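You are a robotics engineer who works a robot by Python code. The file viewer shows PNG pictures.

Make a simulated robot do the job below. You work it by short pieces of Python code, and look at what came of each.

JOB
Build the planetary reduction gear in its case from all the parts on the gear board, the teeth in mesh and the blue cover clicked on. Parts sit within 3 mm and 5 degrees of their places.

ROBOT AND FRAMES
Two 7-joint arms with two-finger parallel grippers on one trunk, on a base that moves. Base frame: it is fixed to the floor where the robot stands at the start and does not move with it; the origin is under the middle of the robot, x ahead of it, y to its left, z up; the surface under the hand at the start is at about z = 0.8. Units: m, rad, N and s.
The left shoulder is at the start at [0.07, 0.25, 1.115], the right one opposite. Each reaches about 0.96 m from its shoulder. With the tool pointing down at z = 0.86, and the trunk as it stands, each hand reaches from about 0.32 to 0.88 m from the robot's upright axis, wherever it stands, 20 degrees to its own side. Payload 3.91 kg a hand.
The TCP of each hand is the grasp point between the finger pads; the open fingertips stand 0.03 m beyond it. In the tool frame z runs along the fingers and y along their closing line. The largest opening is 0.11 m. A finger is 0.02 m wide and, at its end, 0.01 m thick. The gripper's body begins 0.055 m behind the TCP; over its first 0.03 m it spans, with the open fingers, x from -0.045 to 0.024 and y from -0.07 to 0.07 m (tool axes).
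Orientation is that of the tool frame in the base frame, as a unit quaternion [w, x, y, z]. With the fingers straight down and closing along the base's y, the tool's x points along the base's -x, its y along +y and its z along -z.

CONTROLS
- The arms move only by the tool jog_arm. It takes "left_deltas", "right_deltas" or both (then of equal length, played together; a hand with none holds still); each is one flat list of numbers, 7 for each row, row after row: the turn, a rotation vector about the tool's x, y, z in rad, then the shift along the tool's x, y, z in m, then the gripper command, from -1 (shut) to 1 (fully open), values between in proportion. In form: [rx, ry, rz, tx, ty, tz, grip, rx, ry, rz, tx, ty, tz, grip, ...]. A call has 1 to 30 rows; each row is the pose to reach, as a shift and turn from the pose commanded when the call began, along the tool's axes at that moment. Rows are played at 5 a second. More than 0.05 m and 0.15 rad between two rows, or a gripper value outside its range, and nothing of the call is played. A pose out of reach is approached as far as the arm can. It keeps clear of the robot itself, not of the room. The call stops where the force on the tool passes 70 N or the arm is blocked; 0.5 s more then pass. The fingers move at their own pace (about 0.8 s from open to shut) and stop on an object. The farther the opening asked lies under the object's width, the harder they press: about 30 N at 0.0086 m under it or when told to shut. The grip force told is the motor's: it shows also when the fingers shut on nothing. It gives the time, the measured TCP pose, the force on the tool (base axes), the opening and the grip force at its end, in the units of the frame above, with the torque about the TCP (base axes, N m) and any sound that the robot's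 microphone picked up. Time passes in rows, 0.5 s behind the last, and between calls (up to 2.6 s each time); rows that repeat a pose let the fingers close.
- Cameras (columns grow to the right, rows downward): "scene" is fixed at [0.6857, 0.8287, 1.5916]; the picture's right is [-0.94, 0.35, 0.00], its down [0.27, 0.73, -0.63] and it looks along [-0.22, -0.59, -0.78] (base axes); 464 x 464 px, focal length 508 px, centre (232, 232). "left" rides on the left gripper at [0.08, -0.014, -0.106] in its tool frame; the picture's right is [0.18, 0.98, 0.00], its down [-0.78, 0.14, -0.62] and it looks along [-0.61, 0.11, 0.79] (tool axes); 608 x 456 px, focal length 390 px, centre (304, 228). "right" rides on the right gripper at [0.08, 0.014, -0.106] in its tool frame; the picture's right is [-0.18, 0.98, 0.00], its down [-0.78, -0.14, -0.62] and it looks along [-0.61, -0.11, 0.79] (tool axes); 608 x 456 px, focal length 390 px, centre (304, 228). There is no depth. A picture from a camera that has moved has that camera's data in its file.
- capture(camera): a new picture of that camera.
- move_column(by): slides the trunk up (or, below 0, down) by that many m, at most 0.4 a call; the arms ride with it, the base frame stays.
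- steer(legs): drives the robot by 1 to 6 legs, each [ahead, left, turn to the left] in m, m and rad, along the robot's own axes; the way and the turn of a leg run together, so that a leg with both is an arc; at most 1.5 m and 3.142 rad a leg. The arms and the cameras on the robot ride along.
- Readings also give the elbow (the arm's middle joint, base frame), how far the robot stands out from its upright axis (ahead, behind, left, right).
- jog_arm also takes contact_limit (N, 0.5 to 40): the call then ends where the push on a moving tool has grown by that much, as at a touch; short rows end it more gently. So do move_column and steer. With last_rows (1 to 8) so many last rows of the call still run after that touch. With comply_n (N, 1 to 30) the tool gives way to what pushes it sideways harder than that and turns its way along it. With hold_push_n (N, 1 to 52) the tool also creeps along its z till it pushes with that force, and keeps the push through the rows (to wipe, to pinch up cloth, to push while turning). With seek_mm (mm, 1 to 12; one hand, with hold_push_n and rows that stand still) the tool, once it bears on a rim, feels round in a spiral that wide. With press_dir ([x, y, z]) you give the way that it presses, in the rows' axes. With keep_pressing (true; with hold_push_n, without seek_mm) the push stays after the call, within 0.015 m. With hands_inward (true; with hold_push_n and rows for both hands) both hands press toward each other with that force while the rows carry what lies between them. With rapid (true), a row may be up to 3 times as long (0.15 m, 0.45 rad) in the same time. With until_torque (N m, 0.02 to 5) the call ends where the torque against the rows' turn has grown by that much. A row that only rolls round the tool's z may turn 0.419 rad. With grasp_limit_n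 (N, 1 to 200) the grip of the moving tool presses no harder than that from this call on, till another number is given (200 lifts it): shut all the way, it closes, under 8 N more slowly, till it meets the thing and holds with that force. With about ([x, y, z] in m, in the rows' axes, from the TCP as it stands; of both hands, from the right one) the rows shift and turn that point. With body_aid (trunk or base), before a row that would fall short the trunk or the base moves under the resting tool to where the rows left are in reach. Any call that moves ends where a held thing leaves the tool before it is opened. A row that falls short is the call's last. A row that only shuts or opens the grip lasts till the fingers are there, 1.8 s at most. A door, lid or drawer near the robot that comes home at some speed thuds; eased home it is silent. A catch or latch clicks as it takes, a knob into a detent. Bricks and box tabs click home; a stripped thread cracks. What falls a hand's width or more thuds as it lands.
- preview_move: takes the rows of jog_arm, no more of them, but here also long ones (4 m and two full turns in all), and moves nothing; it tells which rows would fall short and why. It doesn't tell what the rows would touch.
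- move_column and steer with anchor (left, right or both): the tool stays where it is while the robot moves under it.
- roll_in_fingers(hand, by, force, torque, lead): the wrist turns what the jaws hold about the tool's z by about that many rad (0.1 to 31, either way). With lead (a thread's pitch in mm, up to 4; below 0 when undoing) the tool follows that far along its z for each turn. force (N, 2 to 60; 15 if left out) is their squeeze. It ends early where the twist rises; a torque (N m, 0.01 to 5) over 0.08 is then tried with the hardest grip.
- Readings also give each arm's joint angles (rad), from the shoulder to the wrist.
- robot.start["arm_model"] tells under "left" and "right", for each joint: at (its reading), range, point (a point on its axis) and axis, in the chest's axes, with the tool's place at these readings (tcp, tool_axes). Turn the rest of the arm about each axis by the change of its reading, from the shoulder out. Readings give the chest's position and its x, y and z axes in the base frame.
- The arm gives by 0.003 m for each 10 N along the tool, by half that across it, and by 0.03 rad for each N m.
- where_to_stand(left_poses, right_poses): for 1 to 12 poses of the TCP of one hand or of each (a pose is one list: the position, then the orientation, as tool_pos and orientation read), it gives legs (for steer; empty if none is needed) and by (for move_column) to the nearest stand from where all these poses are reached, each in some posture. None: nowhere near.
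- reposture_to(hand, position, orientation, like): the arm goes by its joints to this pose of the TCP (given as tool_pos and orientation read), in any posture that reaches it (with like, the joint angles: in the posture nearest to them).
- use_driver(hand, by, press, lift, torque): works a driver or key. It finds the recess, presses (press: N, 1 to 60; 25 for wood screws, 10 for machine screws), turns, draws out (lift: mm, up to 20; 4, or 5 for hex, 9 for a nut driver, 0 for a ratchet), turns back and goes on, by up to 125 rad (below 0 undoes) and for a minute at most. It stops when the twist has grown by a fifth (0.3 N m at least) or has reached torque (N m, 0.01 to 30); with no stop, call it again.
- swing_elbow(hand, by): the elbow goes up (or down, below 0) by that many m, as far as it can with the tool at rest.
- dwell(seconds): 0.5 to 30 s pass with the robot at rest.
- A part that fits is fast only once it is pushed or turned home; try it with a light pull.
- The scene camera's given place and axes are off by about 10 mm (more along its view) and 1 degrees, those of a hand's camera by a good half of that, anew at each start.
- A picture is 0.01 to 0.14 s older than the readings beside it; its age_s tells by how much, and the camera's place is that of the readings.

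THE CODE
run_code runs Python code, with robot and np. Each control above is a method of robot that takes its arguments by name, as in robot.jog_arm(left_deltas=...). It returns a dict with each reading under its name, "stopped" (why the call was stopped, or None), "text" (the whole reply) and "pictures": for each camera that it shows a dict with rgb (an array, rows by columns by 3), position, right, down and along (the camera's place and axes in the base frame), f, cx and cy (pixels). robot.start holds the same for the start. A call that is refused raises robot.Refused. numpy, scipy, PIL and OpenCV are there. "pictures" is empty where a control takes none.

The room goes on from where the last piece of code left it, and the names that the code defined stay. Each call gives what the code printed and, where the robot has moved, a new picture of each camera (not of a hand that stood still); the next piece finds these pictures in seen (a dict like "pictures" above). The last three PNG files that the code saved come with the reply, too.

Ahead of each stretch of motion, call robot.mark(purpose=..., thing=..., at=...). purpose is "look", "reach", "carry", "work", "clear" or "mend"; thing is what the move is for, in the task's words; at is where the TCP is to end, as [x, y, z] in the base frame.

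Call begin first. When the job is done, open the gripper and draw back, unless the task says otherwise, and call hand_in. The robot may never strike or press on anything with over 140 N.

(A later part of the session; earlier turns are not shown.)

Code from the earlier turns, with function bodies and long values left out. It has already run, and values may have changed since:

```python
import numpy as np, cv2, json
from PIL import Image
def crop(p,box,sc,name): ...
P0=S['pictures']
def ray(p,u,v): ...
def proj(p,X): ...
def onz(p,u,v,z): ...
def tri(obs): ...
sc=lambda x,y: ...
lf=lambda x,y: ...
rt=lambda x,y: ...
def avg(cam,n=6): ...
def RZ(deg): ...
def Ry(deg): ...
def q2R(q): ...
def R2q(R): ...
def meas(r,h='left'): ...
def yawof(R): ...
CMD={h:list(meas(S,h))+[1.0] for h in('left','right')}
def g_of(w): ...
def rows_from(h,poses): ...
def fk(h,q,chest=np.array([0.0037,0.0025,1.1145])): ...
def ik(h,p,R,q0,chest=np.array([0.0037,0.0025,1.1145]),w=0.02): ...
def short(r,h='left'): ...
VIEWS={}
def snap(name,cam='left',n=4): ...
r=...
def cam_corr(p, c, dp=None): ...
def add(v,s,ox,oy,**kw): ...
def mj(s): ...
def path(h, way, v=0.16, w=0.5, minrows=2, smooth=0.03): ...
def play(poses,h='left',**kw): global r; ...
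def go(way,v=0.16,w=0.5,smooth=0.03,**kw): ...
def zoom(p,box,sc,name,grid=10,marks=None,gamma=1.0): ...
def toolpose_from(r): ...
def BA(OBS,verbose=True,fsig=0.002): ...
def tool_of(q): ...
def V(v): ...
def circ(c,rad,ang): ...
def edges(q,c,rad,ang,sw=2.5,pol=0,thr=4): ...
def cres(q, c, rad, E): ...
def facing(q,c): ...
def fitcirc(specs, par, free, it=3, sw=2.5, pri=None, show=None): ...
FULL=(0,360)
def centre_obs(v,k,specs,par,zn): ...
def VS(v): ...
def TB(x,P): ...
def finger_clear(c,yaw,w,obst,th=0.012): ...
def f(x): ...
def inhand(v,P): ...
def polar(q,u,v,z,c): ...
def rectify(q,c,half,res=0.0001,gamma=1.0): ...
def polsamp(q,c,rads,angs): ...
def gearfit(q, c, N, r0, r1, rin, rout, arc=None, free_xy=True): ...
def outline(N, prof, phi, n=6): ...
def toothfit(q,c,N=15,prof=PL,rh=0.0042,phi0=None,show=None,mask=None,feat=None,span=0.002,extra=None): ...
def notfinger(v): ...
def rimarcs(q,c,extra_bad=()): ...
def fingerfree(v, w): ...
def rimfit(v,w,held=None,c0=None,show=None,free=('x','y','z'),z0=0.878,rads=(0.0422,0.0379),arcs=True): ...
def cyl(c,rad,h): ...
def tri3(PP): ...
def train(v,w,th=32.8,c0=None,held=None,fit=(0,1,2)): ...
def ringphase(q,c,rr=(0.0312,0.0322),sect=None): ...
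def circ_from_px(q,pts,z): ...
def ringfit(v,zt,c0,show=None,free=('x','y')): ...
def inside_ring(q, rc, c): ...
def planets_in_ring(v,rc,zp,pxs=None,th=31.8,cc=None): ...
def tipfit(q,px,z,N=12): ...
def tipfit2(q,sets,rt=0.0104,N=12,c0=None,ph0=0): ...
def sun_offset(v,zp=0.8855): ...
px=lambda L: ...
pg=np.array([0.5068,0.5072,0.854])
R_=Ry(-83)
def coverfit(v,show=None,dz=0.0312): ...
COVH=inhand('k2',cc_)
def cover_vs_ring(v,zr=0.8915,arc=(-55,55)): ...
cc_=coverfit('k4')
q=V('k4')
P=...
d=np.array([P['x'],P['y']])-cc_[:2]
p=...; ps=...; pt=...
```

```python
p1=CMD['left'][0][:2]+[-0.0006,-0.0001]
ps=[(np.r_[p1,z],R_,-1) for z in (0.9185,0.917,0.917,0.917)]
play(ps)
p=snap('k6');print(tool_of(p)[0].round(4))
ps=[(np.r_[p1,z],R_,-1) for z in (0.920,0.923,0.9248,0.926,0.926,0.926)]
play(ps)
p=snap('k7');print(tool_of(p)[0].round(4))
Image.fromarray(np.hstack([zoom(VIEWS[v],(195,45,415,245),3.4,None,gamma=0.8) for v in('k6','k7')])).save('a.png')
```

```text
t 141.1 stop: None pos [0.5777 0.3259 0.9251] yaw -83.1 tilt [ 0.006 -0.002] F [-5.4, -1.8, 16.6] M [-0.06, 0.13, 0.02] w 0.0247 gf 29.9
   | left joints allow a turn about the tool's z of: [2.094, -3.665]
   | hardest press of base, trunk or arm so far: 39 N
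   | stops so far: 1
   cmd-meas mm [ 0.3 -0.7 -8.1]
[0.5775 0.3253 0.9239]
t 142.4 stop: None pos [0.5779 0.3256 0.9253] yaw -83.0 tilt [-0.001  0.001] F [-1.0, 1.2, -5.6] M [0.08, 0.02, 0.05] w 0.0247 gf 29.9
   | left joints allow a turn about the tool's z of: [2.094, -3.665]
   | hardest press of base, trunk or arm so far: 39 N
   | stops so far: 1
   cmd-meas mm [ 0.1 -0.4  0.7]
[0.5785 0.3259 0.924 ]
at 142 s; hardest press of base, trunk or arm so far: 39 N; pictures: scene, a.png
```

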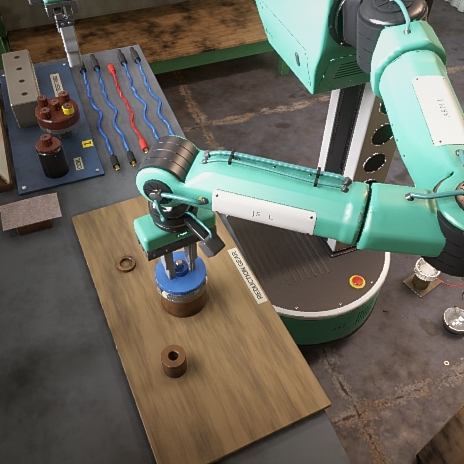

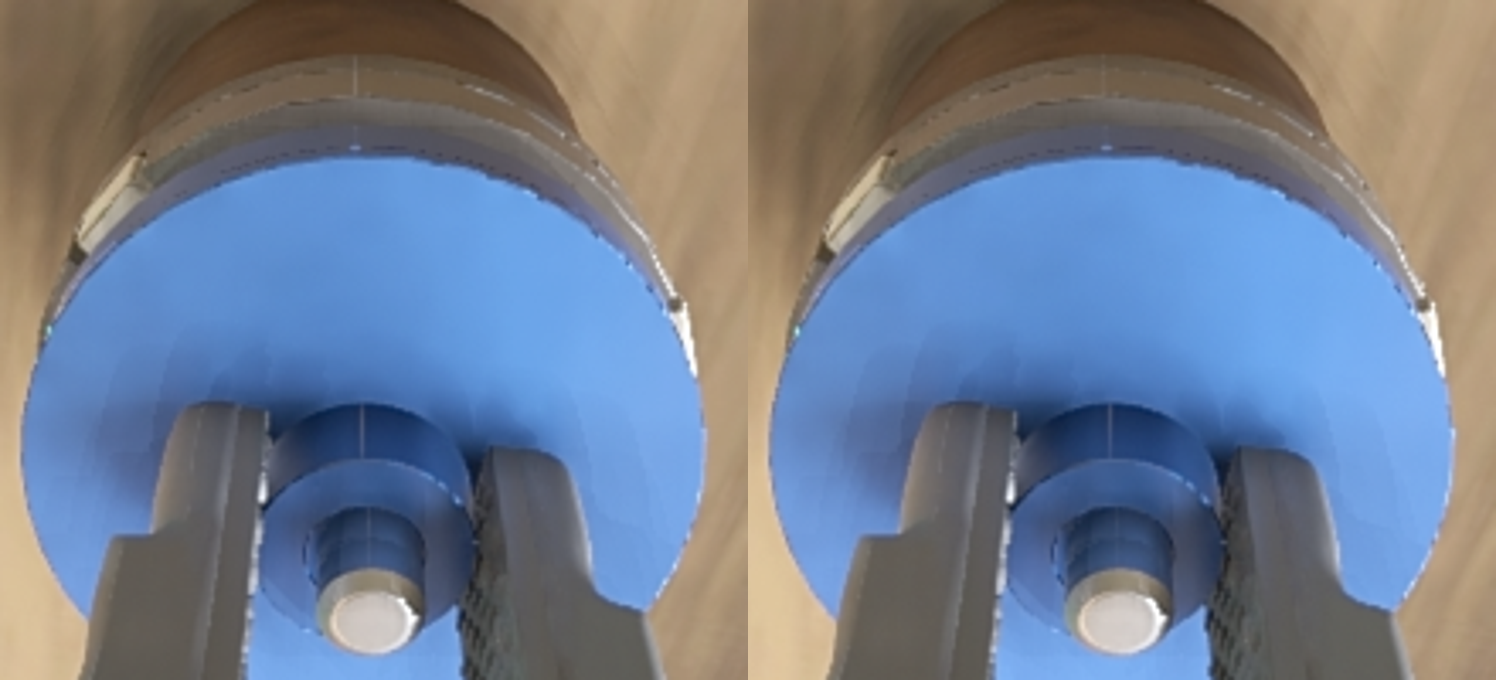

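```python
p0=np.r_[p1,0.9243]
robot.mark(purpose='clear',thing='blue cover',at=[0.53,0.40,1.04])
g=g_of(0.045)
ps=[(p0,R_,-1.0),(p0,R_,g)]
CM0=list(CMD['left']);CMD['left']=[p0,R_,g]
ps+=path('left',[((p0[0],p0[1],0.975),R_,g_of(0.08)),((0.53,0.40,1.04),Ry(-60),1.0)],v=0.10,smooth=0.02);CMD['left']=CM0
play(ps)
p=snap('z1');zoom(p,(180,80,440,300),4.5,'a.png',gamma=0.85)
s=snap('s9','scene',6);crop(s,(60,170,340,464),4,'b.png')
d=np.abs(s['rgb'].astype(int)-P0['scene']['rgb'].astype(int)).sum(2);Image.fromarray(np.clip(d*2,0,255).astype(np.uint8)).resize((928,928)).save('c.png')
```

```text
t 145.7 stop: None pos [0.5341 0.4014 1.04  ] yaw -60.0 tilt [-0.003 -0.001] F [0.2, -1.1, -0.1] M [0.02, -0.01, 0.03] w 0.1077 gf 0.0
   | left joints allow a turn about the tool's z of: [2.443, -3.491]
   | hardest press of base, trunk or arm so far: 39 N
   | stops so far: 1
   cmd-meas mm [-4.1 -1.4  0. ]
at 146 s; hardest press of base, trunk or arm so far: 39 N; pictures: scene, left, a.png, b.png, c.png
```

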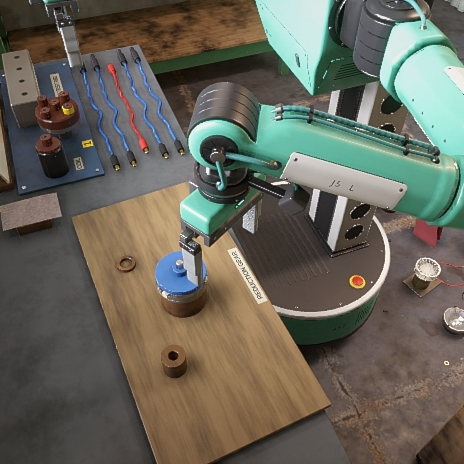

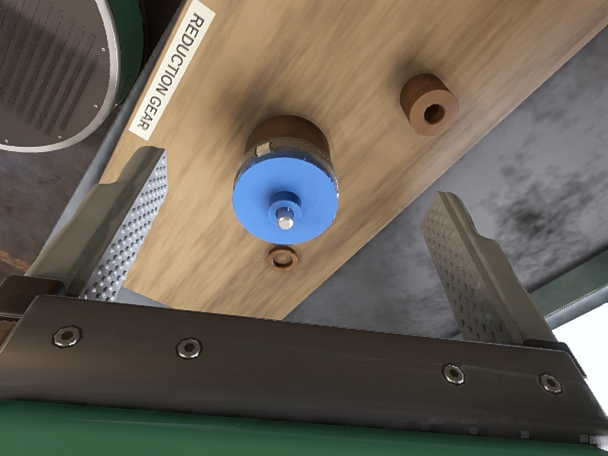

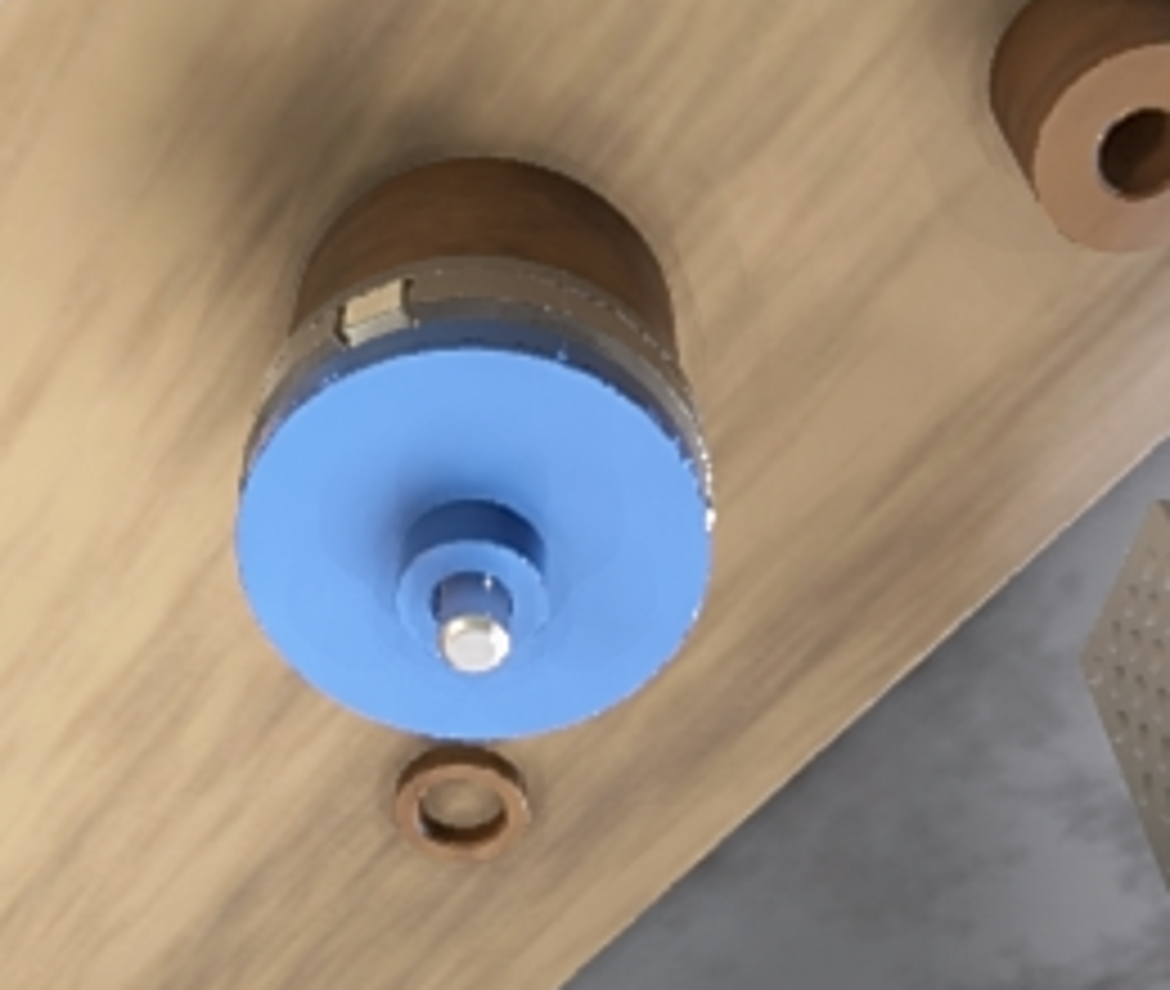

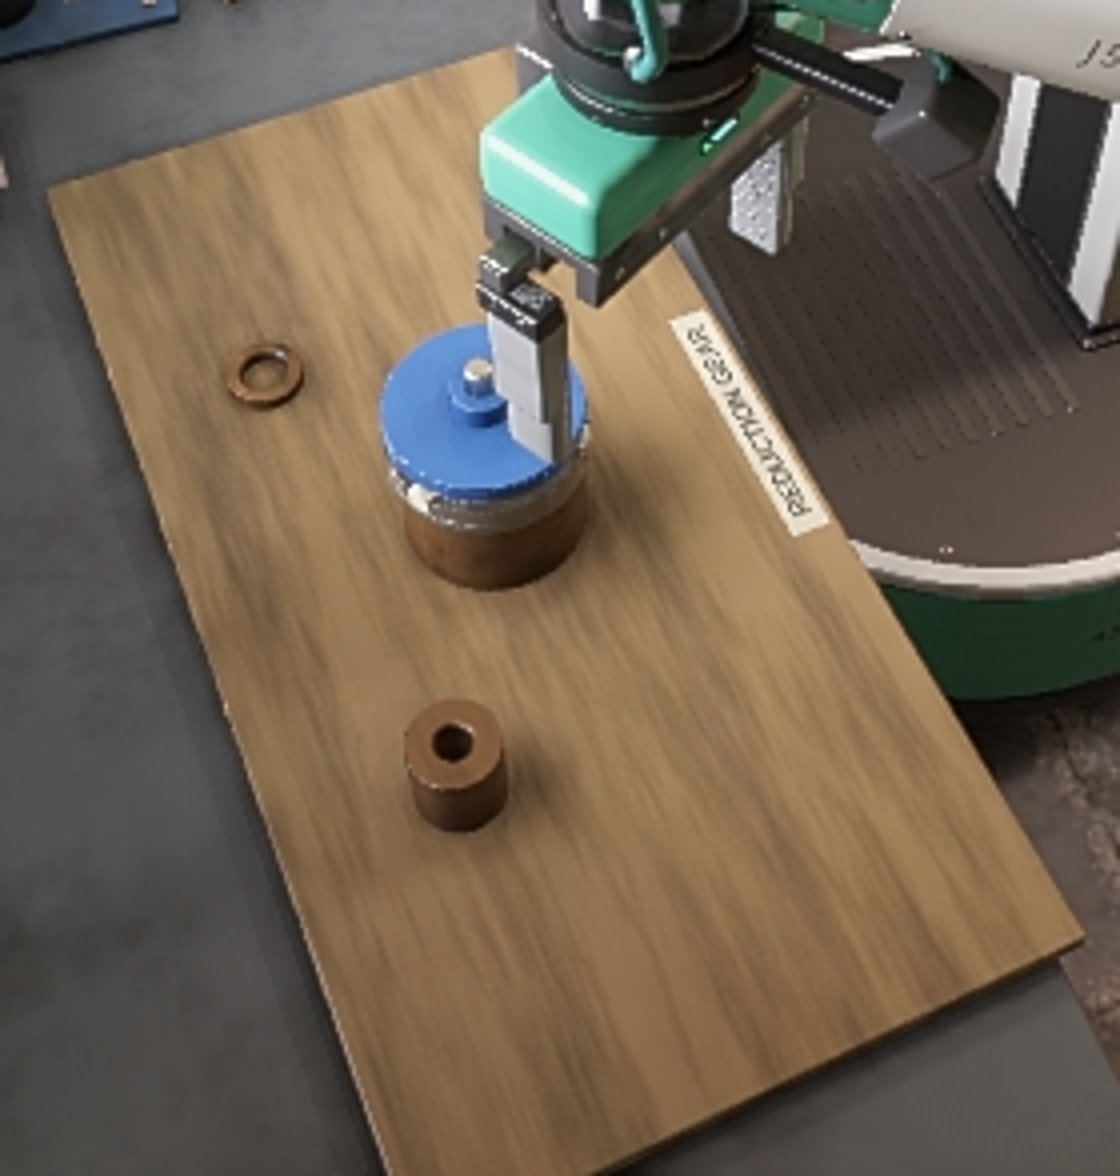

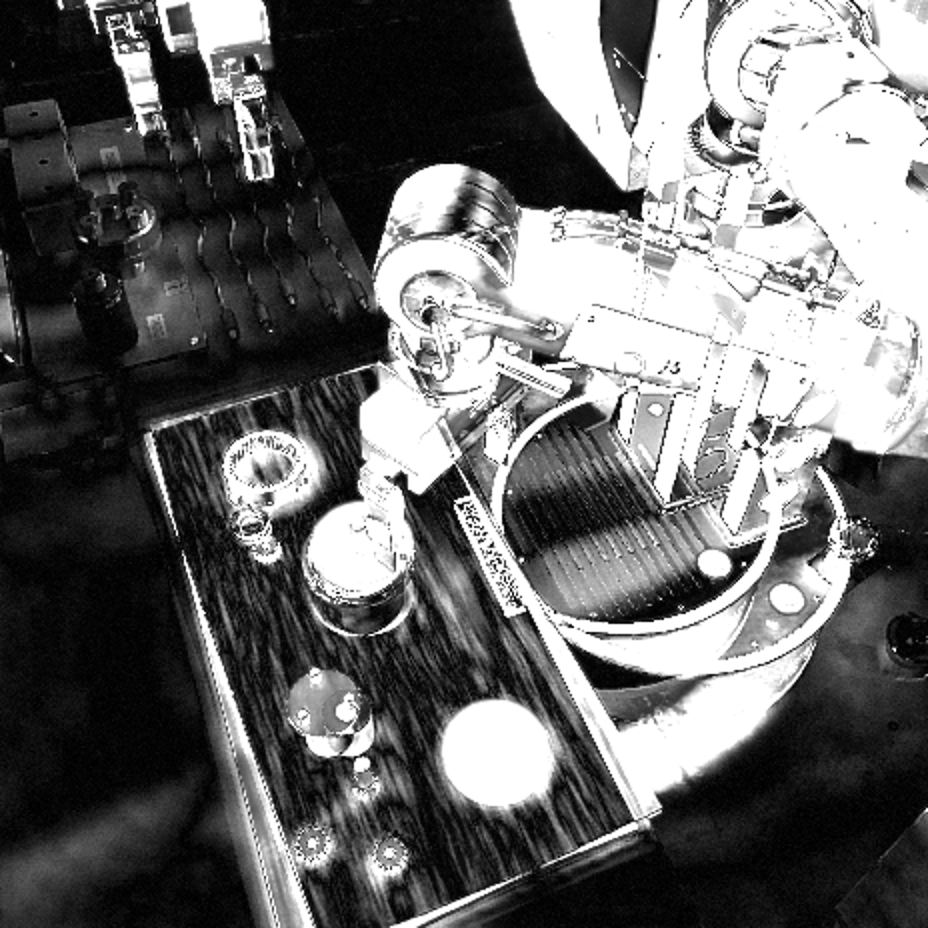

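Request:
hand_in()

```text
Handed in.
```

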